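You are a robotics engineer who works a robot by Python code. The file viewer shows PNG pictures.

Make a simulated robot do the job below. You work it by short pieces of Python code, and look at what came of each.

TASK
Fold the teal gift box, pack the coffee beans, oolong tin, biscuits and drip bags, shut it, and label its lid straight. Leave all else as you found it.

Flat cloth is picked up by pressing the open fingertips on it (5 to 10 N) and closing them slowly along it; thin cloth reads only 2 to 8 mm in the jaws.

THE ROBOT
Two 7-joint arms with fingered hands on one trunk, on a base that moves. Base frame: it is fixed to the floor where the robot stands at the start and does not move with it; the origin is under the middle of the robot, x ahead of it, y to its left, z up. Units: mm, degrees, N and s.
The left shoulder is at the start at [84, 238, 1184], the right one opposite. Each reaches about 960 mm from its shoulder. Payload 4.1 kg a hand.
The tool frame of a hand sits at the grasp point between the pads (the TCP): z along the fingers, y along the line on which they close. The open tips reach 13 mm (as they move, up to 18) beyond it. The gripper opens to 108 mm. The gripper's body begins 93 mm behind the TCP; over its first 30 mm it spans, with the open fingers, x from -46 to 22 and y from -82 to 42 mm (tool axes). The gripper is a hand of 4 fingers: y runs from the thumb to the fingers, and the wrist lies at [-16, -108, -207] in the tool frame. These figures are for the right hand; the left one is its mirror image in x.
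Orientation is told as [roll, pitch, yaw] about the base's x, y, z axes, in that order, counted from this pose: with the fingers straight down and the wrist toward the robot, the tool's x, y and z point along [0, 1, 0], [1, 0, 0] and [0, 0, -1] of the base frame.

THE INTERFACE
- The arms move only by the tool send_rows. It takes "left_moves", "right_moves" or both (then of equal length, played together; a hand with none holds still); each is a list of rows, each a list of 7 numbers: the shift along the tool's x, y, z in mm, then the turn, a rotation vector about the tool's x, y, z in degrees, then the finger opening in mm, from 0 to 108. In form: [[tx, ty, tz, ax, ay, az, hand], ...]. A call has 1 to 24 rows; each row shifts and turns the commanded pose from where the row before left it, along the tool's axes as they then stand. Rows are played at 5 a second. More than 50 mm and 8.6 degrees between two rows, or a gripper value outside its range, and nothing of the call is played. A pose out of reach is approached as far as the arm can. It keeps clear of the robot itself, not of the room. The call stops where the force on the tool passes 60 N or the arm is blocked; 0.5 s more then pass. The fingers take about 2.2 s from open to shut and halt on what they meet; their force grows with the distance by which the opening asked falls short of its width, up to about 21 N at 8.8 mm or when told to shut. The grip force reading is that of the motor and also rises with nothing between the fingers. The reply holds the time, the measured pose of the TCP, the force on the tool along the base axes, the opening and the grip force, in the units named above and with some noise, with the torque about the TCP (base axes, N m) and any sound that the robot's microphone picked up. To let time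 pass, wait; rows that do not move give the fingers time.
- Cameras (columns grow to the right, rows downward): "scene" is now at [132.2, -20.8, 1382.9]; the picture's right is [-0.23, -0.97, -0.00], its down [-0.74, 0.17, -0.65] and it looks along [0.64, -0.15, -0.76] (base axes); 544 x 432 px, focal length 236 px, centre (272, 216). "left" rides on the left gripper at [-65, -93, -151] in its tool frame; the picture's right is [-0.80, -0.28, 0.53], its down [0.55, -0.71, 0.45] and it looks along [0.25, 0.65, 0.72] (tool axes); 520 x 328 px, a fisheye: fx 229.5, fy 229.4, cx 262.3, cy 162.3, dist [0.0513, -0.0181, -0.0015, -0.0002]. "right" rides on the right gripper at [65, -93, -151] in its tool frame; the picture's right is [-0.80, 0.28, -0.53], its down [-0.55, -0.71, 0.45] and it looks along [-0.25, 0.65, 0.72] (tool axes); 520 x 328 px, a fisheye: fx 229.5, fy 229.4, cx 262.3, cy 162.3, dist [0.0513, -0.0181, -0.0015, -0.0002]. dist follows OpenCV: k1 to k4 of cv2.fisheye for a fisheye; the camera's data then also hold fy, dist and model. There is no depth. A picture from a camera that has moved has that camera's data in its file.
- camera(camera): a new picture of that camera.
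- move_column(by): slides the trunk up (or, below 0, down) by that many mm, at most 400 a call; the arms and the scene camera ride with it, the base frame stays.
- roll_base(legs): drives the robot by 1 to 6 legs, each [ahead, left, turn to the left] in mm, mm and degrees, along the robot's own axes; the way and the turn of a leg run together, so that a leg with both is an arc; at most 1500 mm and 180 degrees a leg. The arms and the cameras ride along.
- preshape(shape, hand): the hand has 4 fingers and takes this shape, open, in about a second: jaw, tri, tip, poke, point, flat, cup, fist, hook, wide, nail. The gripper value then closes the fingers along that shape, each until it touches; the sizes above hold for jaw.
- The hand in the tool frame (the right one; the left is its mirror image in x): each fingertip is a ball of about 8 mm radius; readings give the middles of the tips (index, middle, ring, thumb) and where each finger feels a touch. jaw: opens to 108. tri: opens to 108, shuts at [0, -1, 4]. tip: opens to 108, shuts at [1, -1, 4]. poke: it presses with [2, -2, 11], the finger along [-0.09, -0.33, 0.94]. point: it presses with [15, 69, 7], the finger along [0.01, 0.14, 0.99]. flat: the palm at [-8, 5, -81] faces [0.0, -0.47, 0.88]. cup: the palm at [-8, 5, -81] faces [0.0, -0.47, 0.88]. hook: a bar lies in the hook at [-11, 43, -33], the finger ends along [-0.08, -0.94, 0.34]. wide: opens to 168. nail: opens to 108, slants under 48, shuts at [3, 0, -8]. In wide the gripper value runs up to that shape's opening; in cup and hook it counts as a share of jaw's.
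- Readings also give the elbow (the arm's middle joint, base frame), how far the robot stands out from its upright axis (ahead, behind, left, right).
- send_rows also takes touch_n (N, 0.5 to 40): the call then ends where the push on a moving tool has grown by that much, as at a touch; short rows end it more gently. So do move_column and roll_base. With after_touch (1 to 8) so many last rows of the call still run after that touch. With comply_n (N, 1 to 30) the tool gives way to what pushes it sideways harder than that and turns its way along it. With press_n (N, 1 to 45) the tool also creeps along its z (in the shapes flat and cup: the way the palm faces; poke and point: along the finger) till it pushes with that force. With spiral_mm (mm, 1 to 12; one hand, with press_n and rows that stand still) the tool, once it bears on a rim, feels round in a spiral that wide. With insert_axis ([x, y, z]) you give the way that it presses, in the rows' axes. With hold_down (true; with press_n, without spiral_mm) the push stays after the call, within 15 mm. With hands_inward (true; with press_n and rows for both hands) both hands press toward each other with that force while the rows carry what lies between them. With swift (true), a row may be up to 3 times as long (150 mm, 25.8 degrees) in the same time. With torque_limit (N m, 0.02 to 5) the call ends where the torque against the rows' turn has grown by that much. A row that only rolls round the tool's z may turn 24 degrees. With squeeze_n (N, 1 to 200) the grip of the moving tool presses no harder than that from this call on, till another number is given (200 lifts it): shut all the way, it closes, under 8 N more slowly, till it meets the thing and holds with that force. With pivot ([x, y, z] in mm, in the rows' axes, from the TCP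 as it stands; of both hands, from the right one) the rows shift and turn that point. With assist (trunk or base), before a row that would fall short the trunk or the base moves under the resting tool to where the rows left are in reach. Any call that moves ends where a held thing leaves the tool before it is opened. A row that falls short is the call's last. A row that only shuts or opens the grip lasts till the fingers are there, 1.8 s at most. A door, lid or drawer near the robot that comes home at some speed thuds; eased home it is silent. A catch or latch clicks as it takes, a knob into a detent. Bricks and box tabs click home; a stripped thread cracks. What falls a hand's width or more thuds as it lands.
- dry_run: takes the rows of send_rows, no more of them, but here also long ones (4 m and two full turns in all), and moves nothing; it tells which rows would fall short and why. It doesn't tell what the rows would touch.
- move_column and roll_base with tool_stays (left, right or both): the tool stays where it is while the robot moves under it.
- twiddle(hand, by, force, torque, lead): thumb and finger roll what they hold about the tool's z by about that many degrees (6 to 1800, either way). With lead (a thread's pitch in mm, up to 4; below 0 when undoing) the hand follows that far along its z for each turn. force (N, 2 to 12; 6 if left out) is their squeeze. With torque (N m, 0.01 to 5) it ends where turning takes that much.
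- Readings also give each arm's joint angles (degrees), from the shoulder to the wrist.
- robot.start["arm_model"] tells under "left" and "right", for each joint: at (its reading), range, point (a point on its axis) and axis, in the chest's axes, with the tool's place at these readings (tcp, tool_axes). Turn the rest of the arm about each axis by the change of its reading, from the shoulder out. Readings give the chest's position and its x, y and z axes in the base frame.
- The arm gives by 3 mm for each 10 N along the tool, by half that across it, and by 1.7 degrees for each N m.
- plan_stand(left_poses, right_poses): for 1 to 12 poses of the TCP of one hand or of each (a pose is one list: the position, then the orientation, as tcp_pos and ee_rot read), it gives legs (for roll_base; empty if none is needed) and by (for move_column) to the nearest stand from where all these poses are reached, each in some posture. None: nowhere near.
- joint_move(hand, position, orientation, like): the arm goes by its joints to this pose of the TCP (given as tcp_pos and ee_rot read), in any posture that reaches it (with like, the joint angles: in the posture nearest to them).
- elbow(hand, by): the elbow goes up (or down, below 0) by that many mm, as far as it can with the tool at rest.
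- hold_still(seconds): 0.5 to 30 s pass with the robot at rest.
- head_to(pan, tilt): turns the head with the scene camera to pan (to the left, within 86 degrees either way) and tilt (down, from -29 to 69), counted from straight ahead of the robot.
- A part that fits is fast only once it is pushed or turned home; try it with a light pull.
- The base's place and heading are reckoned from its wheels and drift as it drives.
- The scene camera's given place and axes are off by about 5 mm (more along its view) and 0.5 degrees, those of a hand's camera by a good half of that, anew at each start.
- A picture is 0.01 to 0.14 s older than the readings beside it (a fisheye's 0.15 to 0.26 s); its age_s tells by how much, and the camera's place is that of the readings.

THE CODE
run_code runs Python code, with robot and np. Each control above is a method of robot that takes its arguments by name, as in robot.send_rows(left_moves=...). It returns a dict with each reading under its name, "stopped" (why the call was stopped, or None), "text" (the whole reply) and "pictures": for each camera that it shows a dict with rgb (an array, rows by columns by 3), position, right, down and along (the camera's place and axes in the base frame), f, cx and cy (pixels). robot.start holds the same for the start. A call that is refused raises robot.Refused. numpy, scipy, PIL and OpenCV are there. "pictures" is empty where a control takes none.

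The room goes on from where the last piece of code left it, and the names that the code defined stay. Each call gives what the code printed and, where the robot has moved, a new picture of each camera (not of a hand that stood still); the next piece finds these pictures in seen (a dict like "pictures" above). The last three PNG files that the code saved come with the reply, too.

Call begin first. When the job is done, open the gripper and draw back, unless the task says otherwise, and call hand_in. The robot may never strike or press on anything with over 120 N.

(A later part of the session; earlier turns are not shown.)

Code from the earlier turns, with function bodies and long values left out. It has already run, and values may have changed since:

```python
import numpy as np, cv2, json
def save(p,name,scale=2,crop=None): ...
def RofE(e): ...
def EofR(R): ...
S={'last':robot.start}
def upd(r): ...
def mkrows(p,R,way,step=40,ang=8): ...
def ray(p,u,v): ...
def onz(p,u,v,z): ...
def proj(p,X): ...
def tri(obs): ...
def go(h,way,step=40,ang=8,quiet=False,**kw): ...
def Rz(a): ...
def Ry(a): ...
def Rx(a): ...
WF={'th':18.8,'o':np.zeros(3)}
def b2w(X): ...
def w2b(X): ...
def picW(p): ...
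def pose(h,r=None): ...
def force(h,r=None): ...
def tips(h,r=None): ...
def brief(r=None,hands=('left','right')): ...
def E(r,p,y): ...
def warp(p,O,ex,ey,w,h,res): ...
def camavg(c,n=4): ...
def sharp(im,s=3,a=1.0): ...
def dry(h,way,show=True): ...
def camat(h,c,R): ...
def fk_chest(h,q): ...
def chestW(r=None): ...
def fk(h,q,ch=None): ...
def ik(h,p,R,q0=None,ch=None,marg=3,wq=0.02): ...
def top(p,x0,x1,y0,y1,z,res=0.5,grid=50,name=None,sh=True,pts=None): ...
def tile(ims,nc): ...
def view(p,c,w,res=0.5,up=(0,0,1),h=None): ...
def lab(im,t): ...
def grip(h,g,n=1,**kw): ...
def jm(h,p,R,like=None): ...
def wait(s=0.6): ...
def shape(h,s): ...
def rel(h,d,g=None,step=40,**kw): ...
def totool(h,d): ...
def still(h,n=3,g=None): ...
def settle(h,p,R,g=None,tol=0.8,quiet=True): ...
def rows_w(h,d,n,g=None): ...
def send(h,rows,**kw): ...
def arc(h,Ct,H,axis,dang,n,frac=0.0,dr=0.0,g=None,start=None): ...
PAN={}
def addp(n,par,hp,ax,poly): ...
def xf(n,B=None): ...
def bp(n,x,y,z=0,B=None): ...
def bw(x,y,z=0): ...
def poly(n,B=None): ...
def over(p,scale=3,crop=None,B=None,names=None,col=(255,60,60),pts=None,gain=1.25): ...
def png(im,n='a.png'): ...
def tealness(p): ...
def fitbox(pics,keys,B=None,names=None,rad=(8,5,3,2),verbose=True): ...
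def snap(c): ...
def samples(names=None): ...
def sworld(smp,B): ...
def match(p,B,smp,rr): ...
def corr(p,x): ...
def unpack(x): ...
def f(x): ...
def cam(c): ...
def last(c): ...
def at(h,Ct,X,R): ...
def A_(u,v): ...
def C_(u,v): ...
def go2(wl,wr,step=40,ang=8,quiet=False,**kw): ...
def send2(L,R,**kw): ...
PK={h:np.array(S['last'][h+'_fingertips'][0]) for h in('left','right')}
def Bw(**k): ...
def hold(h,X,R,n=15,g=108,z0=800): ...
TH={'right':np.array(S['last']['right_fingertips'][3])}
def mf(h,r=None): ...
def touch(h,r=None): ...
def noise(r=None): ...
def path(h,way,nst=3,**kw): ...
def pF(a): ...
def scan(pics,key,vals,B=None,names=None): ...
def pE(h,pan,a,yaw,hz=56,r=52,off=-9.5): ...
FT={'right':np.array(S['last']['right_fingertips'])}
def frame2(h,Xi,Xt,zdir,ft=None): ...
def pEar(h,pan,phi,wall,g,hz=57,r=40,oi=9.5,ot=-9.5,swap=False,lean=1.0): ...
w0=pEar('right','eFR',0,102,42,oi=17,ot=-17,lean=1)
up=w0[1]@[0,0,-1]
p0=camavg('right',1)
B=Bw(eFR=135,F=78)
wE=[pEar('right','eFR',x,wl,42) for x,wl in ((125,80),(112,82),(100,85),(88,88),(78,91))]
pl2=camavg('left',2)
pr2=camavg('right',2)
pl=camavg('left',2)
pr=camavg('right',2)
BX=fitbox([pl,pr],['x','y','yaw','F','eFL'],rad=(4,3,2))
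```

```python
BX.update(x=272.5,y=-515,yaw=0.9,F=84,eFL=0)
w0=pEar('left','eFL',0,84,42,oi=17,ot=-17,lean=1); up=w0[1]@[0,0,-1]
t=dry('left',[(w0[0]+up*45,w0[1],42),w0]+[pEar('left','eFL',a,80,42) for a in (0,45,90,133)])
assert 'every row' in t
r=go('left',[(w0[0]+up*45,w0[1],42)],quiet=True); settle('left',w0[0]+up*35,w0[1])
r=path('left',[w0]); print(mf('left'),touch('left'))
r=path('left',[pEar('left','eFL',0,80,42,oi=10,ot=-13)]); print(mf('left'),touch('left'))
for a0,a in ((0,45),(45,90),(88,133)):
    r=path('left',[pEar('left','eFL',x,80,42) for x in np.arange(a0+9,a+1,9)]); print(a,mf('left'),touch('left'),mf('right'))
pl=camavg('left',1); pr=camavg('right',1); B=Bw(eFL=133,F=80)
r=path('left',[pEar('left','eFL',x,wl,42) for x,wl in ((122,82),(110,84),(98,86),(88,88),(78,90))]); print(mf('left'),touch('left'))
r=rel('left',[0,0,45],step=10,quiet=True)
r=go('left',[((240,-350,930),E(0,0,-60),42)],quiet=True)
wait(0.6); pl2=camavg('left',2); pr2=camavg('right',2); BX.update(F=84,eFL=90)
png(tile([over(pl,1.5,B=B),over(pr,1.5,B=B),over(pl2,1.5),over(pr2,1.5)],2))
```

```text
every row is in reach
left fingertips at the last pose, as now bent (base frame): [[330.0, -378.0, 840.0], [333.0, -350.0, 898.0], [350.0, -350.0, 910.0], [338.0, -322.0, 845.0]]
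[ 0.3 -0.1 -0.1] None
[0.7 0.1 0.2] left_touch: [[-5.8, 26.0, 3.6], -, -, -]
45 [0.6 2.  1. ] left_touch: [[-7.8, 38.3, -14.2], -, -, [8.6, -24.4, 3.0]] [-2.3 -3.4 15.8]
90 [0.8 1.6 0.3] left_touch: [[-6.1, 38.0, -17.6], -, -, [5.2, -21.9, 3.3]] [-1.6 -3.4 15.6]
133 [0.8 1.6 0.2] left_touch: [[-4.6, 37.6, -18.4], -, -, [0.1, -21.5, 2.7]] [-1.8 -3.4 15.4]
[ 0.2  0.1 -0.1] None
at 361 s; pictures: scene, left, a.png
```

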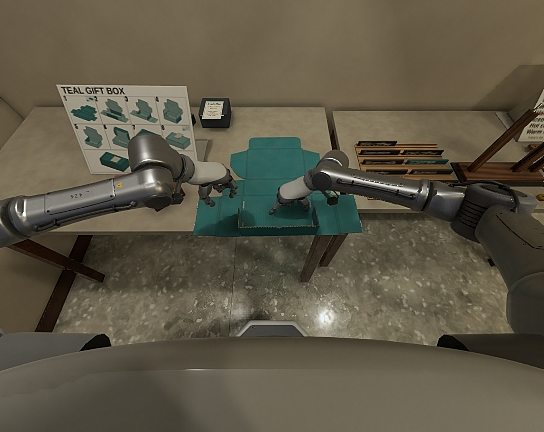

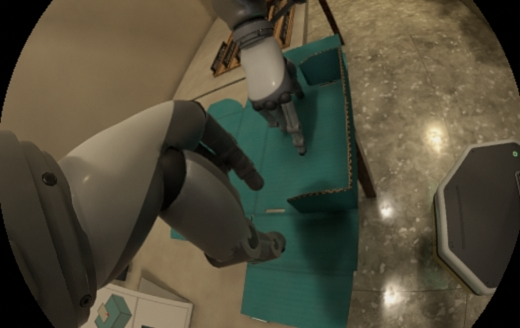

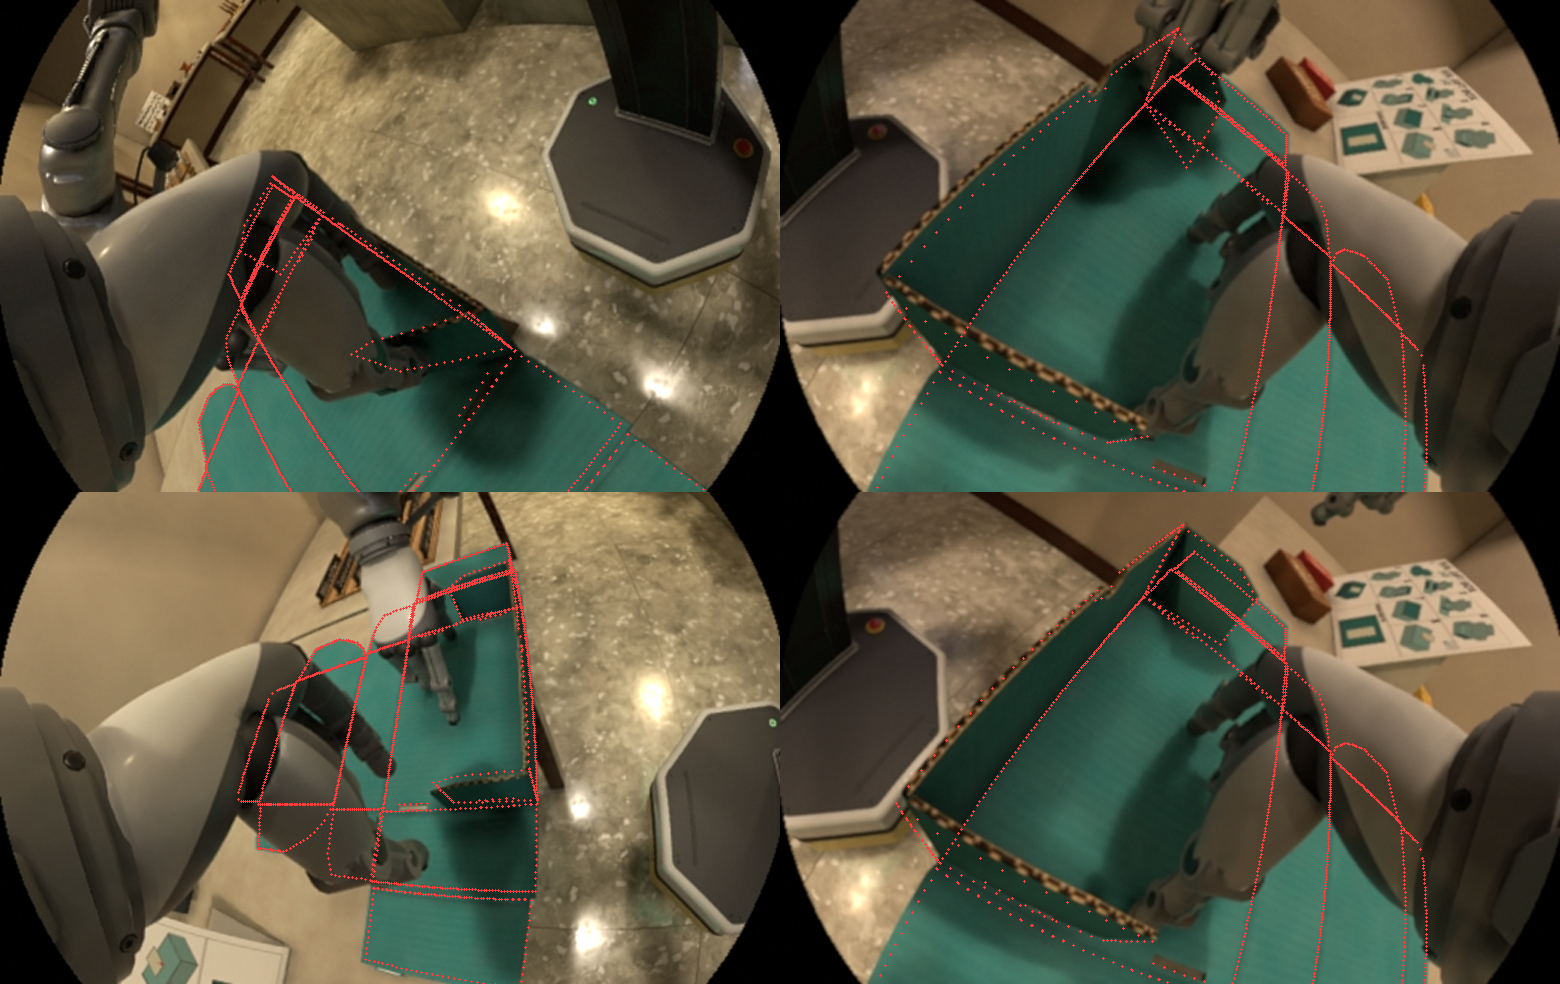

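```python
BX.update(F=84.5,eFL=88,eFR=92)
r=rel('right',[0,0,100],quiet=True)
r=go('right',[((330,-760,960),E(0,0,60),108)],quiet=True)
shape('left','jaw'); grip('left',40)
Rg=E(0,-5,0.9); X=bp('F',-81-54,45,0)
r=go('left',[(X+[0,0,70],Rg,40),(X+[0,0,35],Rg,40)],quiet=True); settle('left',X+[0,0,35],Rg)
r=path('left',[(X,Rg,40)]); print(touch('left'))
r=grip('left',0,2,squeeze_n=12); wait(0.5); brief(hands=('left',)); print(S['last']['left_fingertips'])
p,R=pose('left'); piv=bw(0,0)
def moved(p,R,piv,d,a): return piv+np.array(d,float)+Rz(a)@(p-piv),Rz(a)@R
p1,R1=moved(p,R,piv,[2,-61,0],-5)
r=path('left',[(p1,R1,0)],step=5); brief(hands=('left',))
BX.update(x=274.5,y=-576,yaw=-4)
pr=camavg('right',2); sc=camavg('scene',2)
BX=fitbox([pr,sc],['x','y','yaw'],rad=(10,6,3,2))
png(over(pr,2.5))
```

```text
None
t 375.9 stopped None
  left [ 187.2 -470.2  835.4] [ 0.1 -5.2  0.7] F [-0.3 -0.2 -0.9] w 0.5 gf 12.3 jaw elb [ -62. -150.  954.]
   > left_touch: [[-8.1, 0.1, 3.6], [9.1, 0.2, 3.7], [28.4, -1.0, -0.3], [-1.1, -2.4, 3.0]]
[[-8.1, 4.7, 3.4], [10.9, 4.8, 3.7], [28.2, 5.3, 0.5], [-1.6, -9.3, 3.4]]
t 379.2 stopped None
  left [ 192.4 -523.9  836.4] [ 0.3 -5.1 -3.9] F [-0.4  1.   2.8] w 0.0 gf 12.3 jaw elb [ -40. -191.  954.]
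   > left_touch: [[-8.4, 2.3, 4.1], [9.2, -1.1, 3.2], -, [0.0, -3.2, 3.6]]
{'x': 292.1, 'y': -556.7, 'yaw': -2.6} n 124 med 1.38
at 379 s; pictures: scene, right, left, a.png
```

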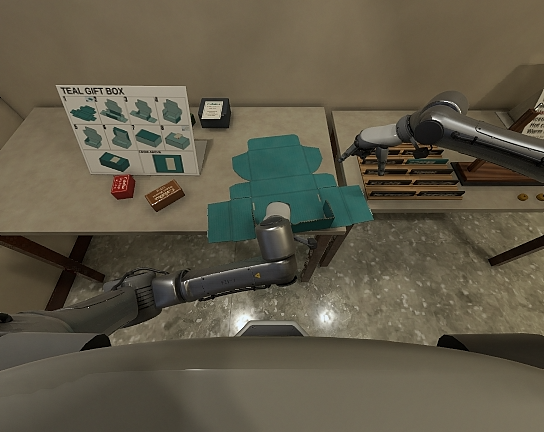

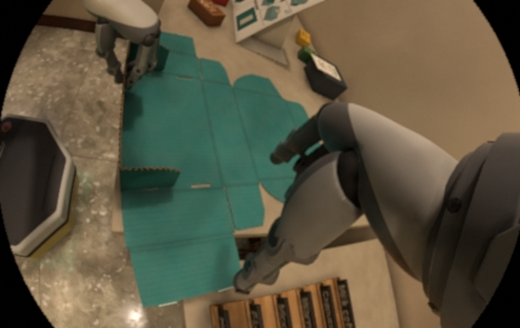

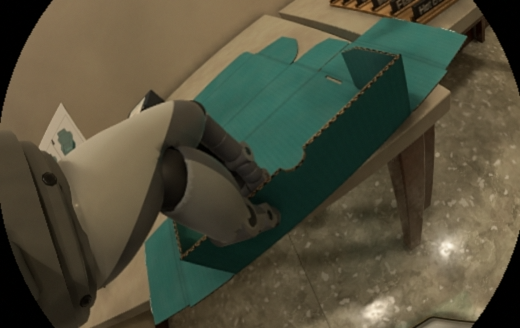

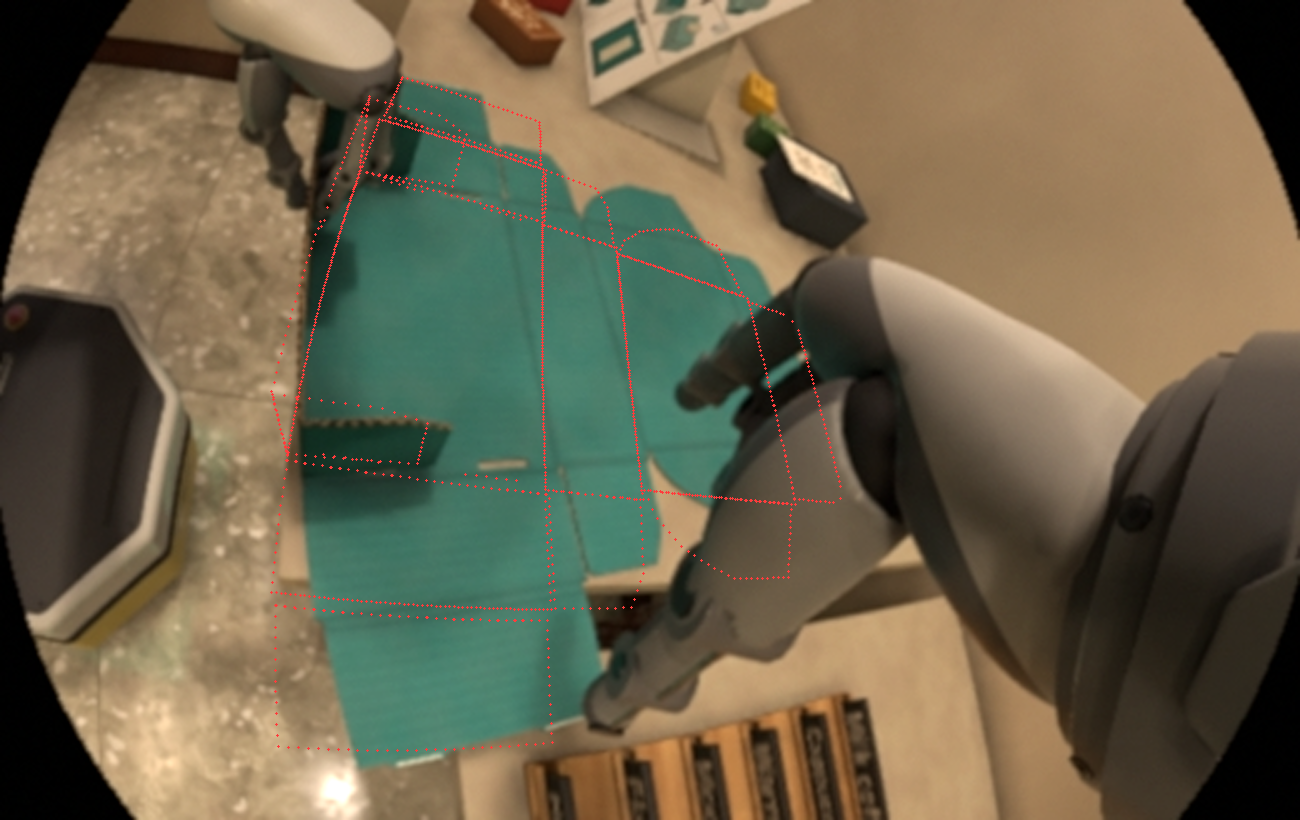

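```python
from scipy.optimize import minimize
def render(p,B):
    m=np.zeros(np.asarray(p['rgb']).shape[:2],np.uint8)
    for n in PAN:
        P=poly(n,B); Pd=np.concatenate([np.linspace(P[i],P[(i+1)%len(P)],6,endpoint=False) for i in range(len(P))])
        cv2.fillPoly(m,[np.round(np.clip(proj(p,Pd),-2000,2000)*8).astype(np.int32)],1,shift=3)
    return m>0
def coarse(pics,keys,B=None,st=10,verbose=True):
    B=dict(B or BX); Ms=[tealness(p)>0.07 for p in pics]
    def f(x):
        B2={**B,**dict(zip(keys,x))}; s=0
        for p,M in zip(pics,Ms):
            m=render(p,B2); s+=np.sum(M&~m)+0.35*np.sum(m&~M)
        return s
    x0=np.array([B[k] for k in keys],float)
    s=minimize(f,x0,method='Nelder-Mead',options=dict(initial_simplex=np.vstack([x0,x0+np.diag([st if k!='yaw' else st/2.5 for k in keys])]),maxfev=60*len(keys),xatol=0.3,fatol=2))
    B.update(zip(keys,[float(v) for v in s.x]))
    if verbose: print('coarse',{k:round(B[k],1) for k in keys})
    return B
BX.update(x=280,y=-555,yaw=7)
BX=coarse([pr,sc],['x','y','yaw']); BX=fitbox([pr,sc],['x','y','yaw'],rad=(4,3,2))
for n in('iR','wR','tuck'): print(n,poly(n)[:,:2].round(0).tolist())
png(over(pr,2))
```

```text
coarse {'x': 279.7, 'y': -555.9, 'yaw': 8.3}
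{'x': 279.7, 'y': -555.9, 'yaw': 8.3} n 415 med 0.43
iR [[233.0, -771.0], [246.0, -843.0], [394.0, -821.0], [386.0, -749.0]]
wR [[451.0, -646.0], [462.0, -666.0], [483.0, -683.0], [507.0, -693.0], [531.0, -700.0], [587.0, -692.0], [599.0, -625.0]]
tuck [[573.0, -403.0], [624.0, -396.0], [637.0, -399.0], [643.0, -410.0], [670.0, -592.0], [667.0, -605.0], [656.0, -611.0], [604.0, -619.0]]
at 379 s; pictures: a.png
```

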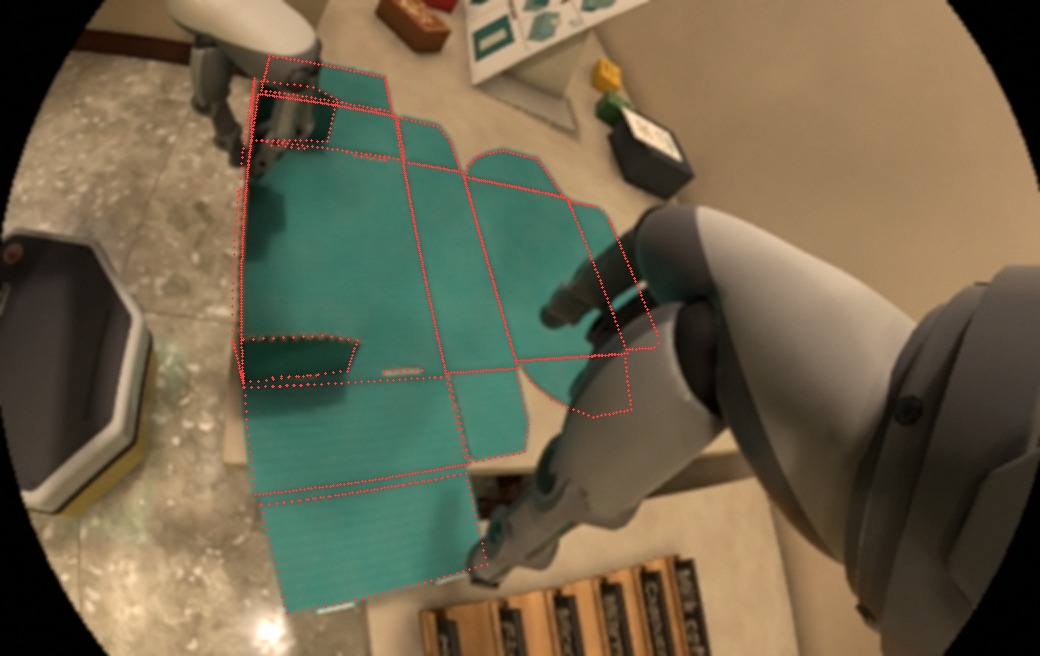

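```python
shape('right','poke'); wait(1.0)
piv=bp('F',-135,45,0); piv[2]=BX['z']
def turned(a):
    c=piv+Rz(a-BX['yaw'])@(bw(0,0)-piv); return Bw(x=c[0],y=c[1],yaw=a)
Rr=E(0,0,30)
def pk(a,dx=0): return (at('right',PK['right'],bp('base',85+dx,-236,-2,turned(a)),Rr),Rr,108)
w0=pk(8.3,14)
r=go('right',[(w0[0]+[0,0,60],Rr,108),(w0[0]+[0,0,25],Rr,108)],quiet=True); settle('right',w0[0]+[0,0,25],Rr)
r=path('right',[w0]+[pk(a) for a in np.linspace(8.3,-4.5,8)],step=5); print(mf('right'),touch('right'))
r=rel('right',[10,0,0],quiet=True); r=go('right',[((340,-760,950),E(0,0,60),108)],quiet=True)
BX=turned(-4.5); wait(0.5)
pr=camavg('right',2); sc=camavg('scene',2)
BX=coarse([pr,sc],['x','y','yaw']); BX=fitbox([pr,sc],['x','y','yaw'],rad=(4,3,2))
for n in('iR','wR'): print(n,poly(n)[:,:2].round(0).tolist())
png(top(pr,150,700,-900,-400,781,0.6,50))
```

```text
[ 1.1 -0.3  0.1] right_touch: [[7.8, -11.8, -4.2], -, -, -]
coarse {'x': 271.4, 'y': -571.3, 'yaw': -0.4}
{'x': 271.2, 'y': -571.1, 'yaw': -0.4} n 407 med 0.48
iR [[192.0, -777.0], [194.0, -849.0], [344.0, -851.0], [347.0, -778.0]]
wR [[427.0, -686.0], [435.0, -707.0], [453.0, -727.0], [475.0, -741.0], [498.0, -752.0], [555.0, -752.0], [576.0, -687.0]]
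at 397 s; pictures: scene, right, a.png
```

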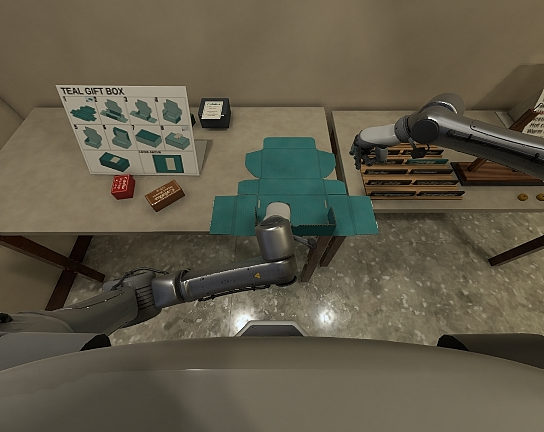

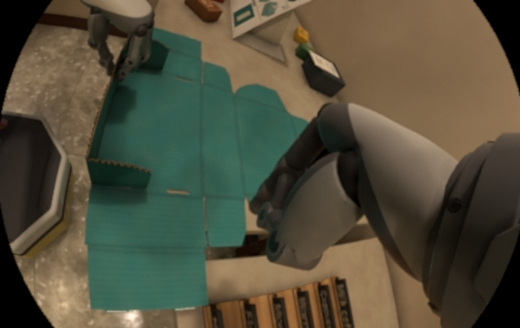

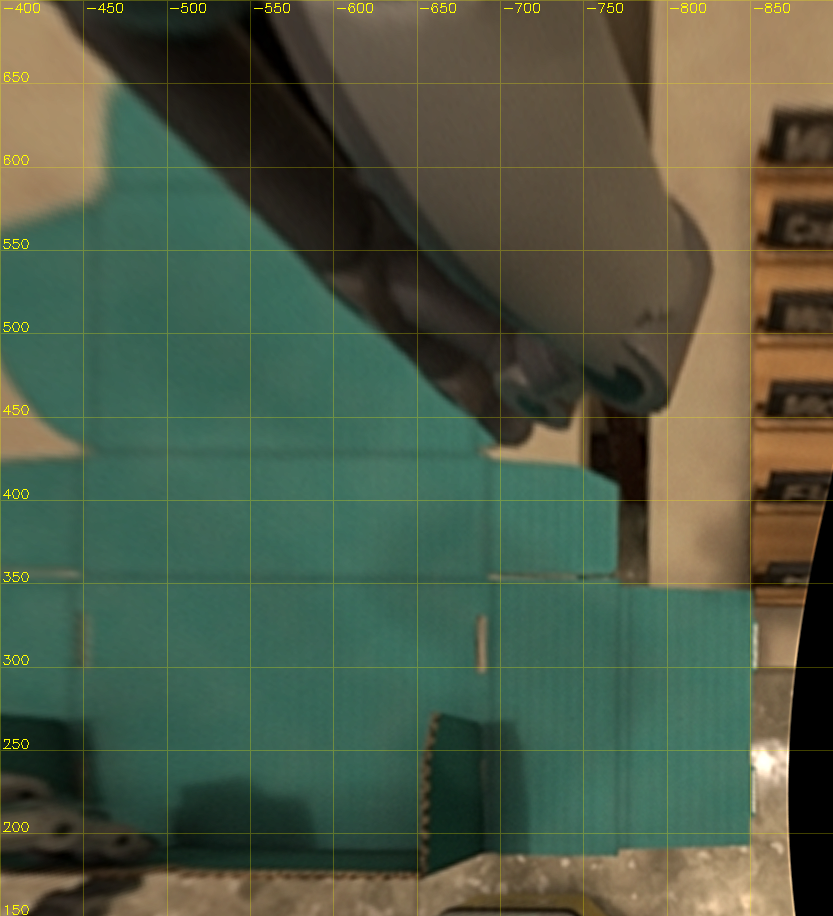

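```python
piv=bp('F',-135,45,0); piv[2]=BX['z']
w0=pk(-0.4,14)
r=go('right',[(w0[0]+[0,0,60],Rr,108),(w0[0]+[0,0,25],Rr,108)],quiet=True); settle('right',w0[0]+[0,0,25],Rr)
r=path('right',[w0]+[pk(a) for a in np.linspace(-0.4,-5.5,5)],step=5); print(mf('right'),touch('right'))
p,R=pose('left'); r=path('left',[(p,Rz(-6)@R,0)]); 
r=grip('left',35,2,squeeze_n=200)
r=rel('left',[0,0,70],quiet=True)
r=rel('right',[10,0,0],quiet=True); r=go('right',[((450,-800,930),E(0,0,80),108)],quiet=True)
BX=turned(-5.5); wait(0.5)
pr=camavg('right',2); sc=camavg('scene',2)
BX=coarse([pr,sc],['x','y','yaw']); BX=fitbox([pr,sc],['x','y','yaw'],rad=(4,3,2))
for n in('iR','wR'): print(n,poly(n)[:,:2].round(0).tolist())
png(top(sc,150,700,-900,-250,781,0.7,50))
```

```text
[ 0.9 -0.1  0. ] right_touch: [[5.4, -5.8, 2.3], -, -, -]
coarse {'x': 265.4, 'y': -577.2, 'yaw': -5.2}
{'x': 265.4, 'y': -577.3, 'yaw': -5.1} n 421 med 0.49
iR [[170.0, -776.0], [166.0, -849.0], [315.0, -862.0], [324.0, -790.0]]
wR [[412.0, -705.0], [418.0, -727.0], [434.0, -748.0], [455.0, -763.0], [477.0, -776.0], [533.0, -781.0], [560.0, -718.0]]
at 413 s; pictures: scene, right, left, a.png
```

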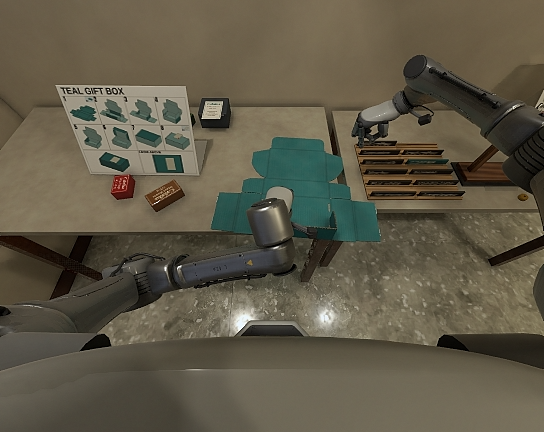

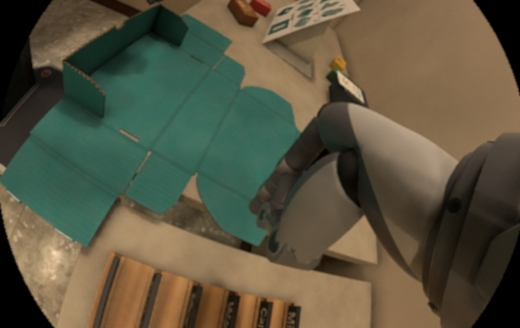

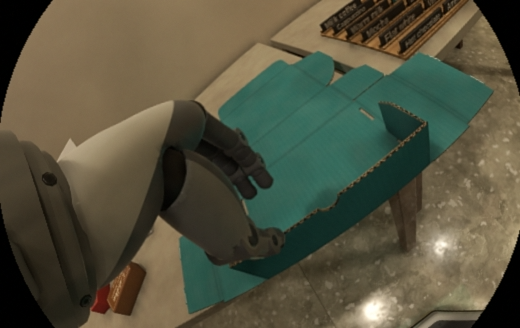

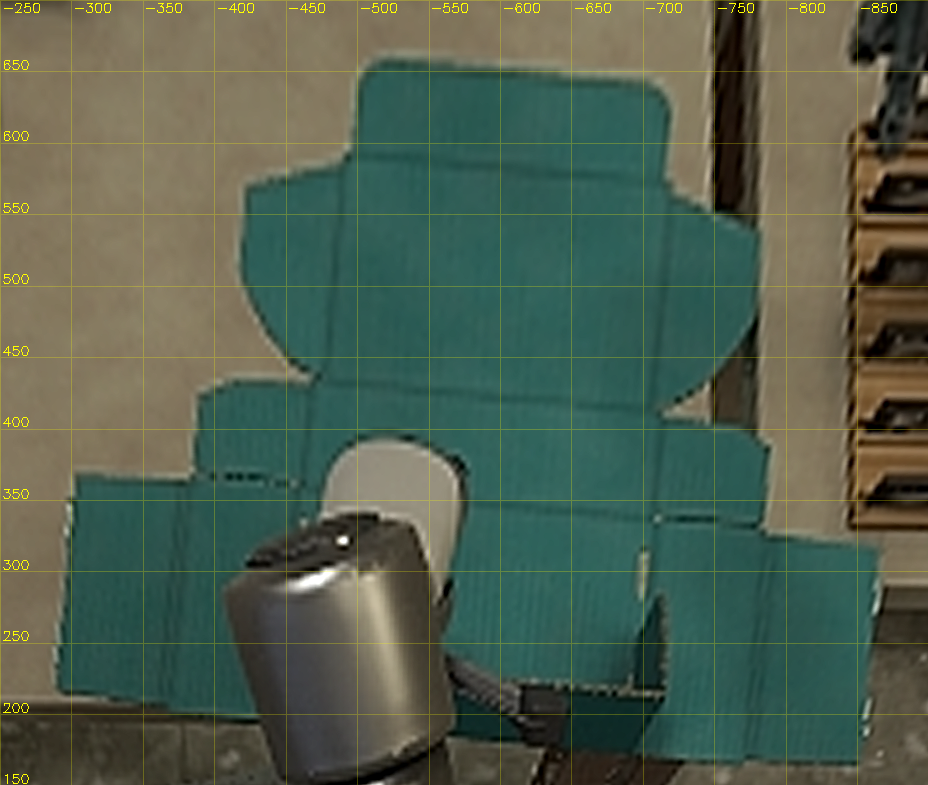

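```python
brief()
r=go('left',[((230,-430,960),E(0,0,-40),108)],quiet=True)
r=go('right',[((370,-760,960),E(0,0,80),108)],quiet=True)
r=upd(robot.roll_base(legs=[[160,-70,0]])); brief()
def relocate(pics=None,keys=('x','y','yaw')):
    """refit the box after a drive, then shift the table frame so that the box is where it was"""
    global BX
    wait(0.5); pics=pics or [camavg('right',2),camavg('left',2),camavg('scene',2)]
    B=coarse(pics,list(keys)); B=fitbox(pics,list(keys),B=B,rad=(4,3,2))
    cb=w2b([B['x'],B['y'],0]); WF['th']+=B['yaw']-BX['yaw']; WF['o']=cb-Rz(WF['th'])@np.array([BX['x'],BX['y'],0]); print('frame',WF)
relocate()
print(chestW()[0])
pr=camavg('right',2)
png(top(pr,300,650,-900,-650,780,0.4,25))
```

```text
t 412.8 stopped None
  left [ 194.8 -526.3  904.5] [ -0.   -5.3 -10. ] F [-0.1  0.3 -0.2] w 36.9 gf 0.0 jaw elb [ -11. -189.  968.]
  right [ 450.4 -797.8  929.2] [-0.1  0.  79.9] F [ 0.6  0.6 -0.2] w 0.1 gf 0.1 poke elb [ 109. -947. 1213.]
t 417.4 stopped None
  left [ 385.8 -502.2  958.4] [  0.1   0.1 -40.3] F [0.4 0.4 0.8] w 104.3 gf 0.0 jaw elb [ 183. -119. 1063.]
  right [ 526.  -837.1  959.9] [-0.1  0.  79.6] F [-0.5  0.7  0.8] w 0.1 gf 0.0 poke elb [  211. -1085.  1236.]
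coarse {'x': 266.8, 'y': -579.0, 'yaw': -5.3}
{'x': 266.4, 'y': -578.3, 'yaw': -5.1} n 599 med 0.56
frame {'th': 18.79108071934413, 'o': array([ 1.28, -0.53,  0.  ])}
[-113.15 -559.55 1301.5 ]
at 418 s; pictures: scene, right, left, a.png
```

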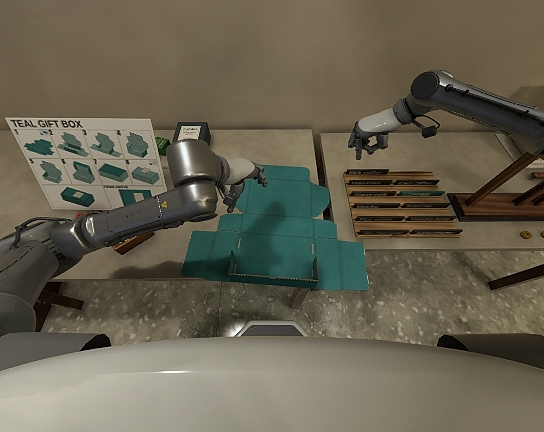

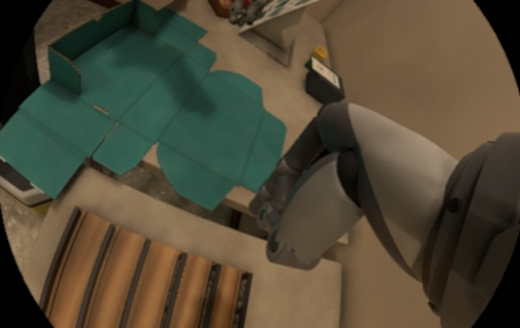

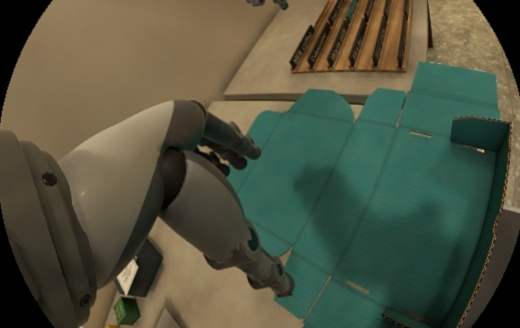

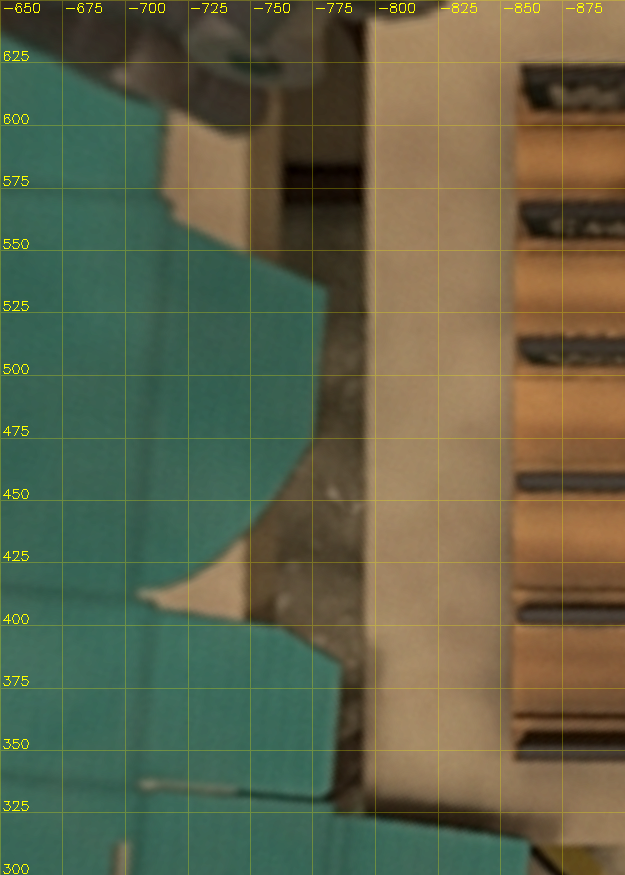

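```python
shape('left','tip'); shape('right','nail'); grip('right',46); wait(0.5)
TH['right']=np.array(S['last']['right_fingertips'][3])
hold('left',bw(8,-5),E(0,0,-95),n=16)
Rb=Rz(BX['yaw'])
def pW(al,y=-163,rad=166,dz=-8,fr=0.8):
    A=Rb@Ry(-al); X=bw(81,y,0)+A@np.array([rad,0,dz]); R=Rb@Ry(-al*fr)@E(0,-22,90)
    return at('right',TH['right'],X,R),R,46
w0=pW(0,-196)
t=dry('right',[(w0[0]+[0,0,60],w0[1],46),w0]+[pW(a) for a in (0,25,50,75)])
assert 'every row' in t
r=go('right',[(w0[0]+[0,0,70],w0[1],46),(w0[0]+[0,0,20],w0[1],46)]); settle('right',w0[0]+[0,0,12],w0[1])
r=path('right',[w0],step=4); print(mf('right'),touch('right'),tips('right')[[0,3]])
pl=camavg('left',2); pr=camavg('right',2); T=tips('right')[3]
png(tile([view(pl,T,200,0.4),view(pr,T,200,0.4)],2))
```

```text
t 428.2 stopped None
  left [ 272.1 -583.5  792.2] [  0.4  -0.3 -95.1] F [-2.2  1.3 14.2] w 103.4 gf 0.0 tip elb [ 183. -154. 1040.]
   > left_touch: [[-0.9, 63.1, 8.0], -, -, [8.0, -62.3, 7.7]]
every row is in reach
right fingertips at the last pose, as now bent (base frame): [[571.0, -537.0, 948.0], [564.0, -589.0, 971.0], [568.0, -596.0, 989.0], [604.0, -590.0, 939.0]]
t 429.9 stopped None
  right [ 494.4 -763.6  796.6] [  0.1 -21.9  84.8] F [ 0.6 -1.5 -0.5] w 46.1 gf 0.1 nail elb [  192. -1019.  1091.]
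   > left_touch: [[-1.8, 63.9, 8.8], -, -, [7.8, -62.7, 7.9]]
[ 0.3  0.1 -0.1] None [[ 497.28 -733.54  797.06]
 [ 494.31 -792.69  775.11]]
at 433 s; pictures: scene, right, left, a.png
```

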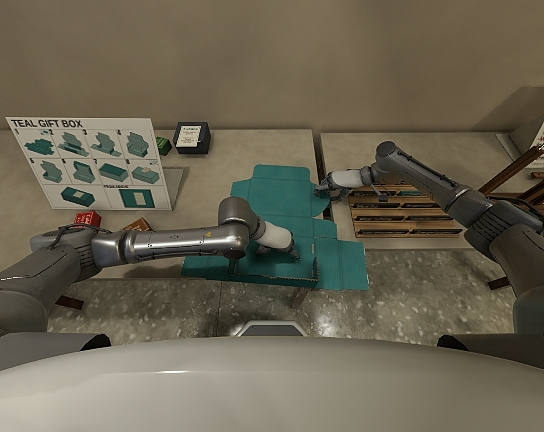

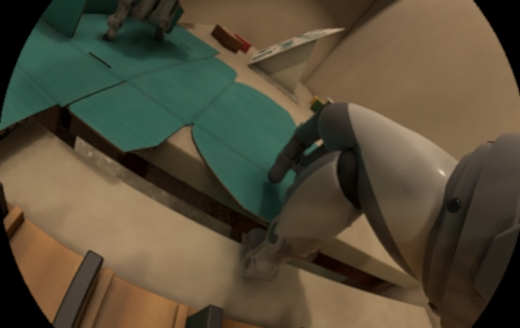

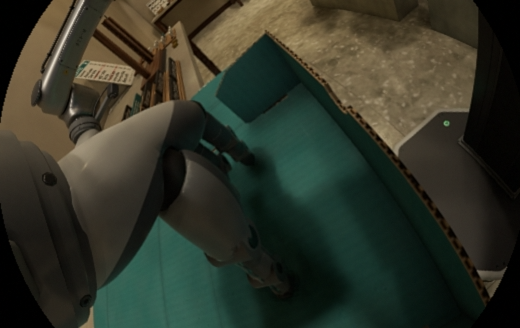

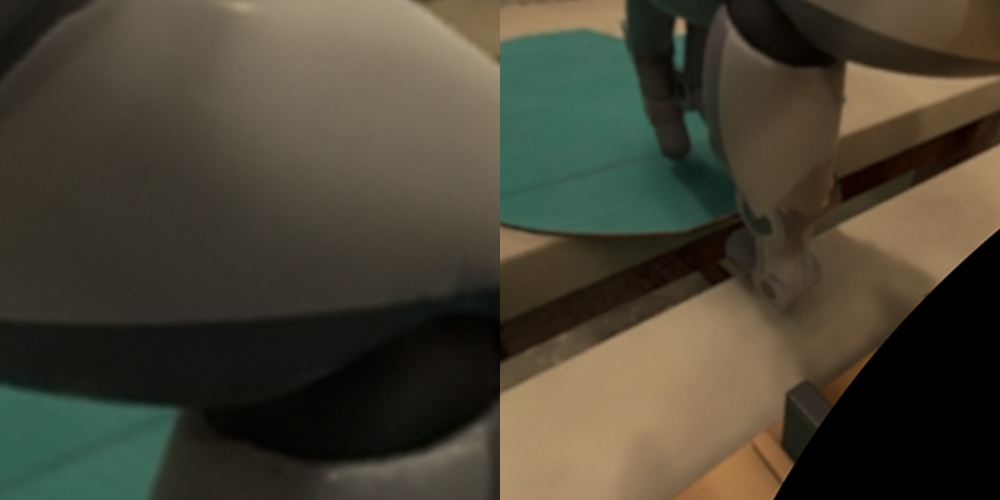

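```python
r=path('right',[pW(0,-165,dz=-9)],step=4); print(mf('right'),touch('right'))
r=path('right',[pW(x,-163) for x in (3,6,9,12)]); print(12,mf('right'),touch('right'))
a0=12
for a in (27,42):
    if touch('right') is None: break
    r=path('right',[pW(x,-161) for x in np.arange(a0+3,a+1,3)]); a0=a; print(a,mf('right'),touch('right'),mf('left'))
sc=camavg('scene',2); pr=camavg('right',2)
B=coarse([sc,pr],['B','lid','wR'],B=Bw(B=25,lid=15,wR=10))
png(tile([over(sc,4,(180,130,400,300),B=B),over(pr,1.7,B=B)],2))
```

```text
[ 0.4 -0.8 -0.2] right_touch: [-, -, -, [-3.6, -41.7, -22.8]]
12 [ 0.  -0.6 -1.1] right_touch: [-, -, -, [-1.5, -28.0, -15.9]]
27 [-0.3 -2.1 -2. ] right_touch: [-, -, -, [-1.0, -28.0, -14.7]] [-0.6 -1.  17.2]
42 [ 1.1 -1.5 -1.9] right_touch: [-, -, -, [-1.2, -25.7, -13.4]] [-0.3 -1.2 16.6]
coarse {'B': 30.1, 'lid': 11.6, 'wR': 27.0}
at 442 s; pictures: scene, right, a.png
```

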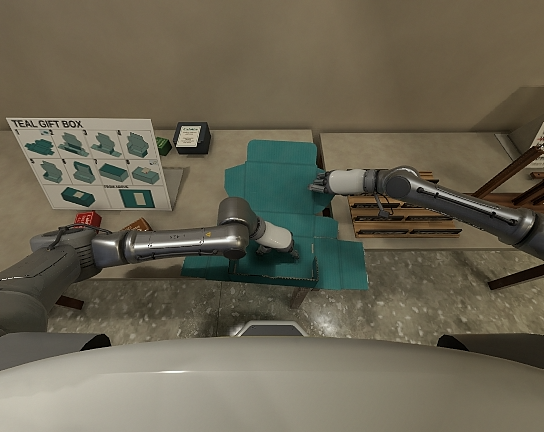

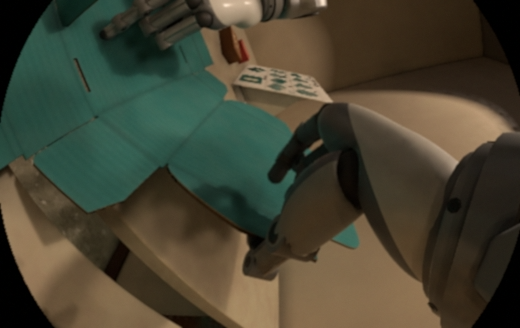

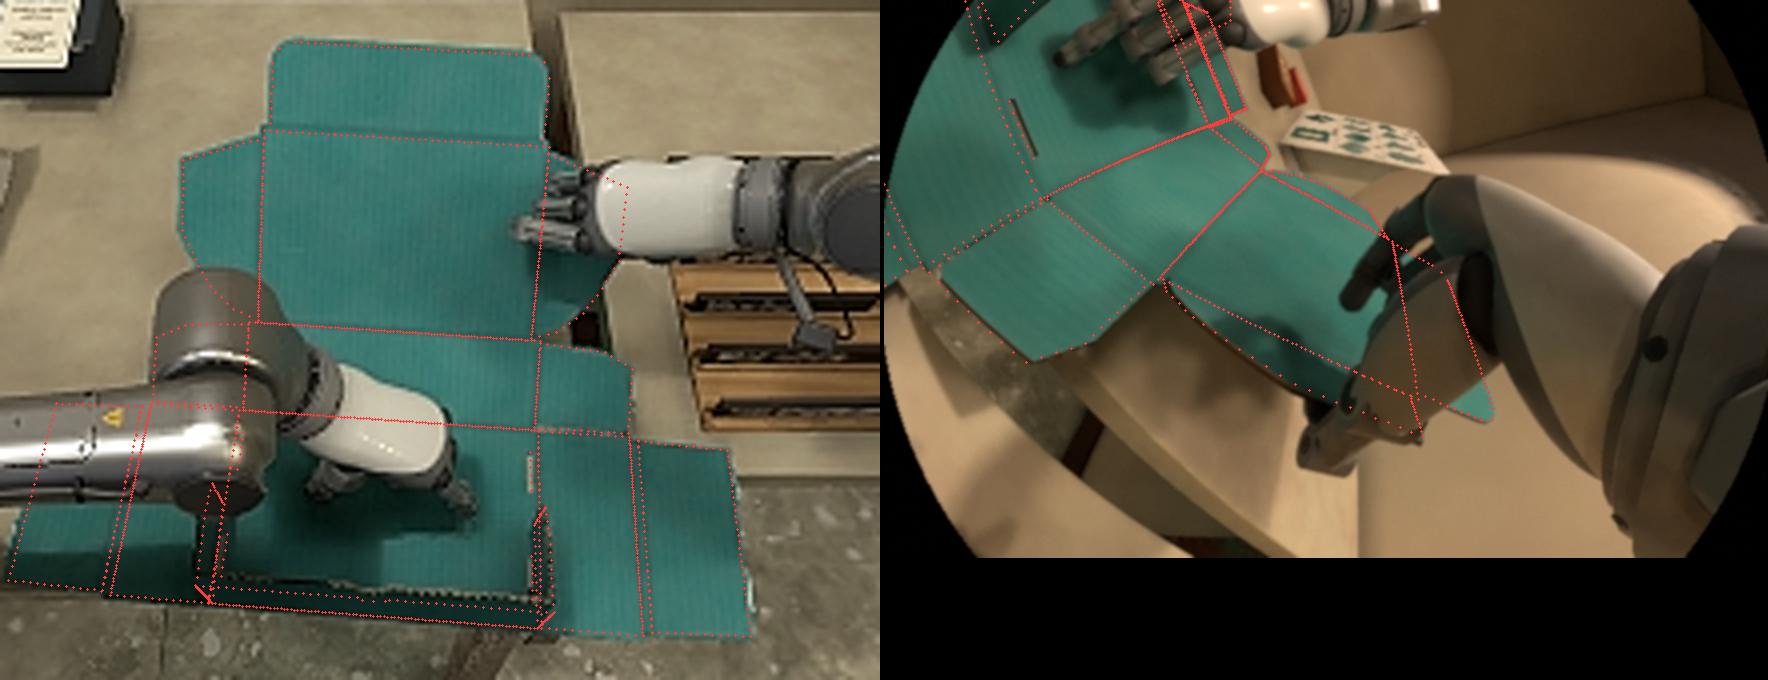

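```python
for a in (57,75):
    r=path('right',[pW(x,-161) for x in np.arange(a0+3,a+1,3)]); a0=a; print(a,mf('right'),touch('right'),mf('left'),touch('left'))
sc=camavg('scene',2); pr=camavg('right',2)
B=coarse([sc,pr],['B','lid','wR'],B=Bw(B=65,lid=10,wR=15))
for a in (55,40,28,18):
    r=path('right',[pW(x,-161) for x in np.linspace(a0,a,5)[1:]]); a0=a; print(a,mf('right'),touch('right'))
    if touch('right') is None or '-, -, -, [' not in touch('right'): break
r=path('right',[pW(a0,-215)]); print(mf('right'),touch('right'))
sc2=camavg('scene',2); pr2=camavg('right',2)
BX=coarse([sc2,pr2],['B','lid','wR'],B=Bw(B=22,lid=3,wR=5))
png(tile([over(sc,3,(180,110,420,300),B=B),over(pr,1.5,B=B),over(sc2,3,(180,110,420,300)),over(pr2,1.5)],2))
```

```text
57 [ 1.5 -0.5 -0.9] right_touch: [-, -, -, [-0.3, -25.9, -13.9]] [-0.3 -1.2 16.9] left_touch: [[-3.1, 61.7, 9.4], -, -, [7.4, -62.6, 7.8]]
75 [ 1.4 -1.2 -0.8] right_touch: [-, -, -, [0.3, -25.4, -13.6]] [-0.3 -1.1 16.7] left_touch: [[-3.3, 62.4, 10.1], -, -, [4.8, -66.6, 7.6]]
coarse {'B': 65.3, 'lid': 7.1, 'wR': 29.1}
55 [ 0.3 -0.9 -0.6] right_touch: [-, -, -, [-0.4, -25.3, -15.0]]
40 [ 0.2 -1.6 -0.7] right_touch: [-, -, -, [-2.1, -40.5, -27.9]]
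28 [-0.5 -1.8 -0.3] right_touch: [-, -, -, [-2.4, -40.4, -29.0]]
18 [-0.2 -4.   0.3] right_touch: [-, -, -, [-1.2, -40.6, -29.5]]
[ 0.  -0.1  0.3] right_touch: [[3.9, 29.3, 2.4], -, -, -]
coarse {'B': 13.9, 'lid': 11.1, 'wR': 4.7}
at 457 s; pictures: scene, right, left, a.png
```

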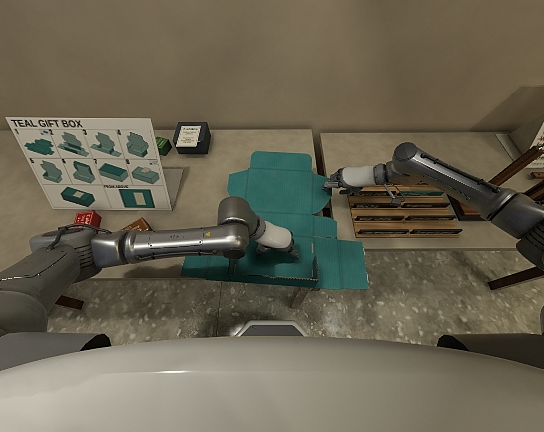

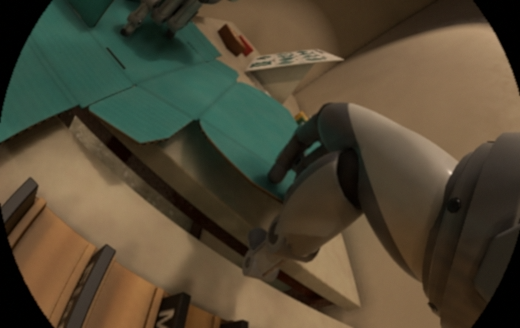

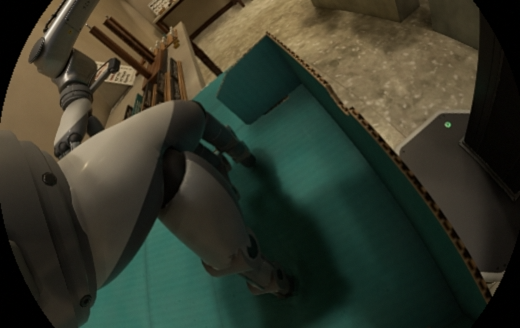

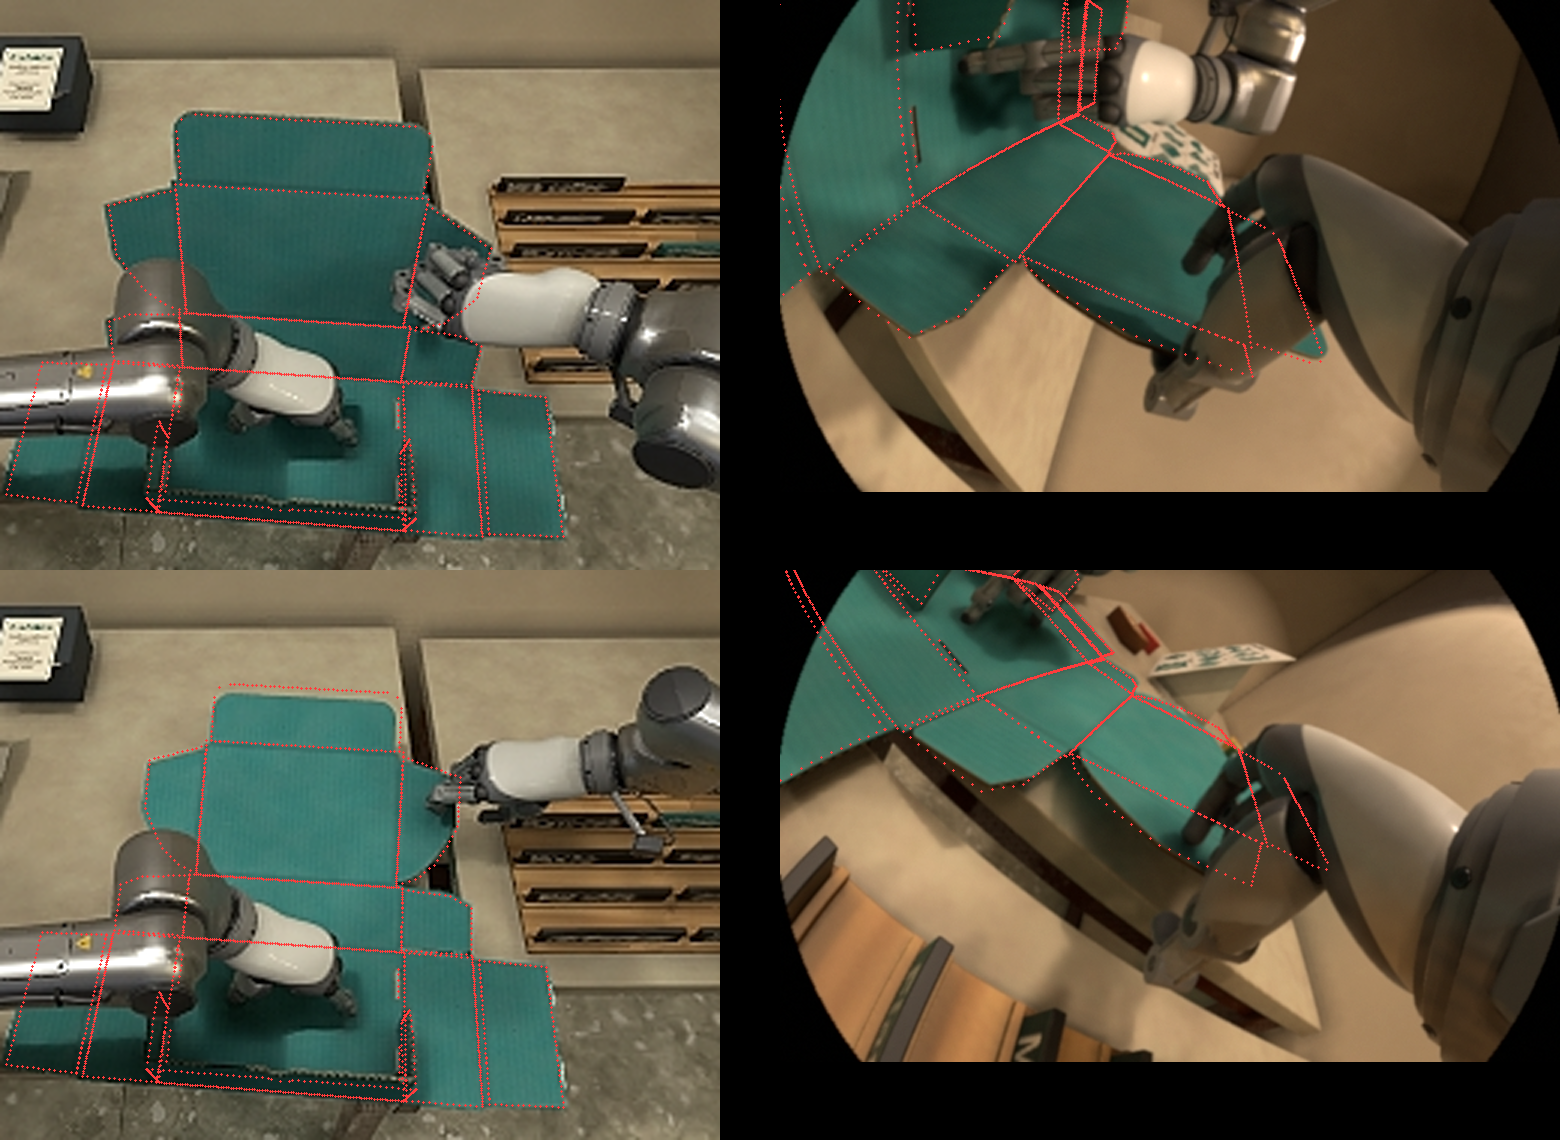

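```python
p,R=pose('right')
r=go('right',[(p+[0,-45,12],R,46),(p+[0,-60,90],E(0,0,80),46)],quiet=True)
r=rel('left',[0,0,110],quiet=True)
r=go('left',[((*bw(0,247)[:2],900),E(0,0,-25),108)],quiet=True)
hold('left',bw(0,247),E(0,0,-25),n=24)
shape('right','flat'); wait(1.0); FL=np.array(S['last']['right_fingertips']); print(FL)
pl=camavg('left',2); pr=camavg('right',2); sc=camavg('scene',2)
BX=coarse([sc,pr,pl],['B','lid','wR'],B=Bw(B=22,lid=3,wR=5))
BX=fitbox([sc,pr,pl],['x','y','yaw','B','lid','wR','tuck'],rad=(4,3,2))
png(tile([over(sc,3,(130,110,420,300)),over(pr,1.5)],2))
```

```text
t 469.3 stopped None
  left [ 288.1 -333.4  790.3] [  0.1  -0.3 -25. ] F [-2.  -0.6 22.3] w 102.0 gf 0.0 tip elb [ -52.  -45. 1037.]
   > left_touch: [[-2.2, 66.5, 7.4], -, -, [8.3, -62.7, 7.6]]
[[ 11.8 102.9 -24.9]
 [-11.3 113.6 -20.9]
 [-34.4 106.2 -25.5]
 [ 14.2  53.7 -30.5]]
coarse {'B': 18.4, 'lid': 0.0, 'wR': 12.0}
{'x': 265.3, 'y': -576.1, 'yaw': -4.7, 'B': 17.4, 'lid': 0.9, 'wR': 9.7, 'tuck': 2.9} n 527 med 0.48
at 472 s; pictures: scene, right, left, a.png
```

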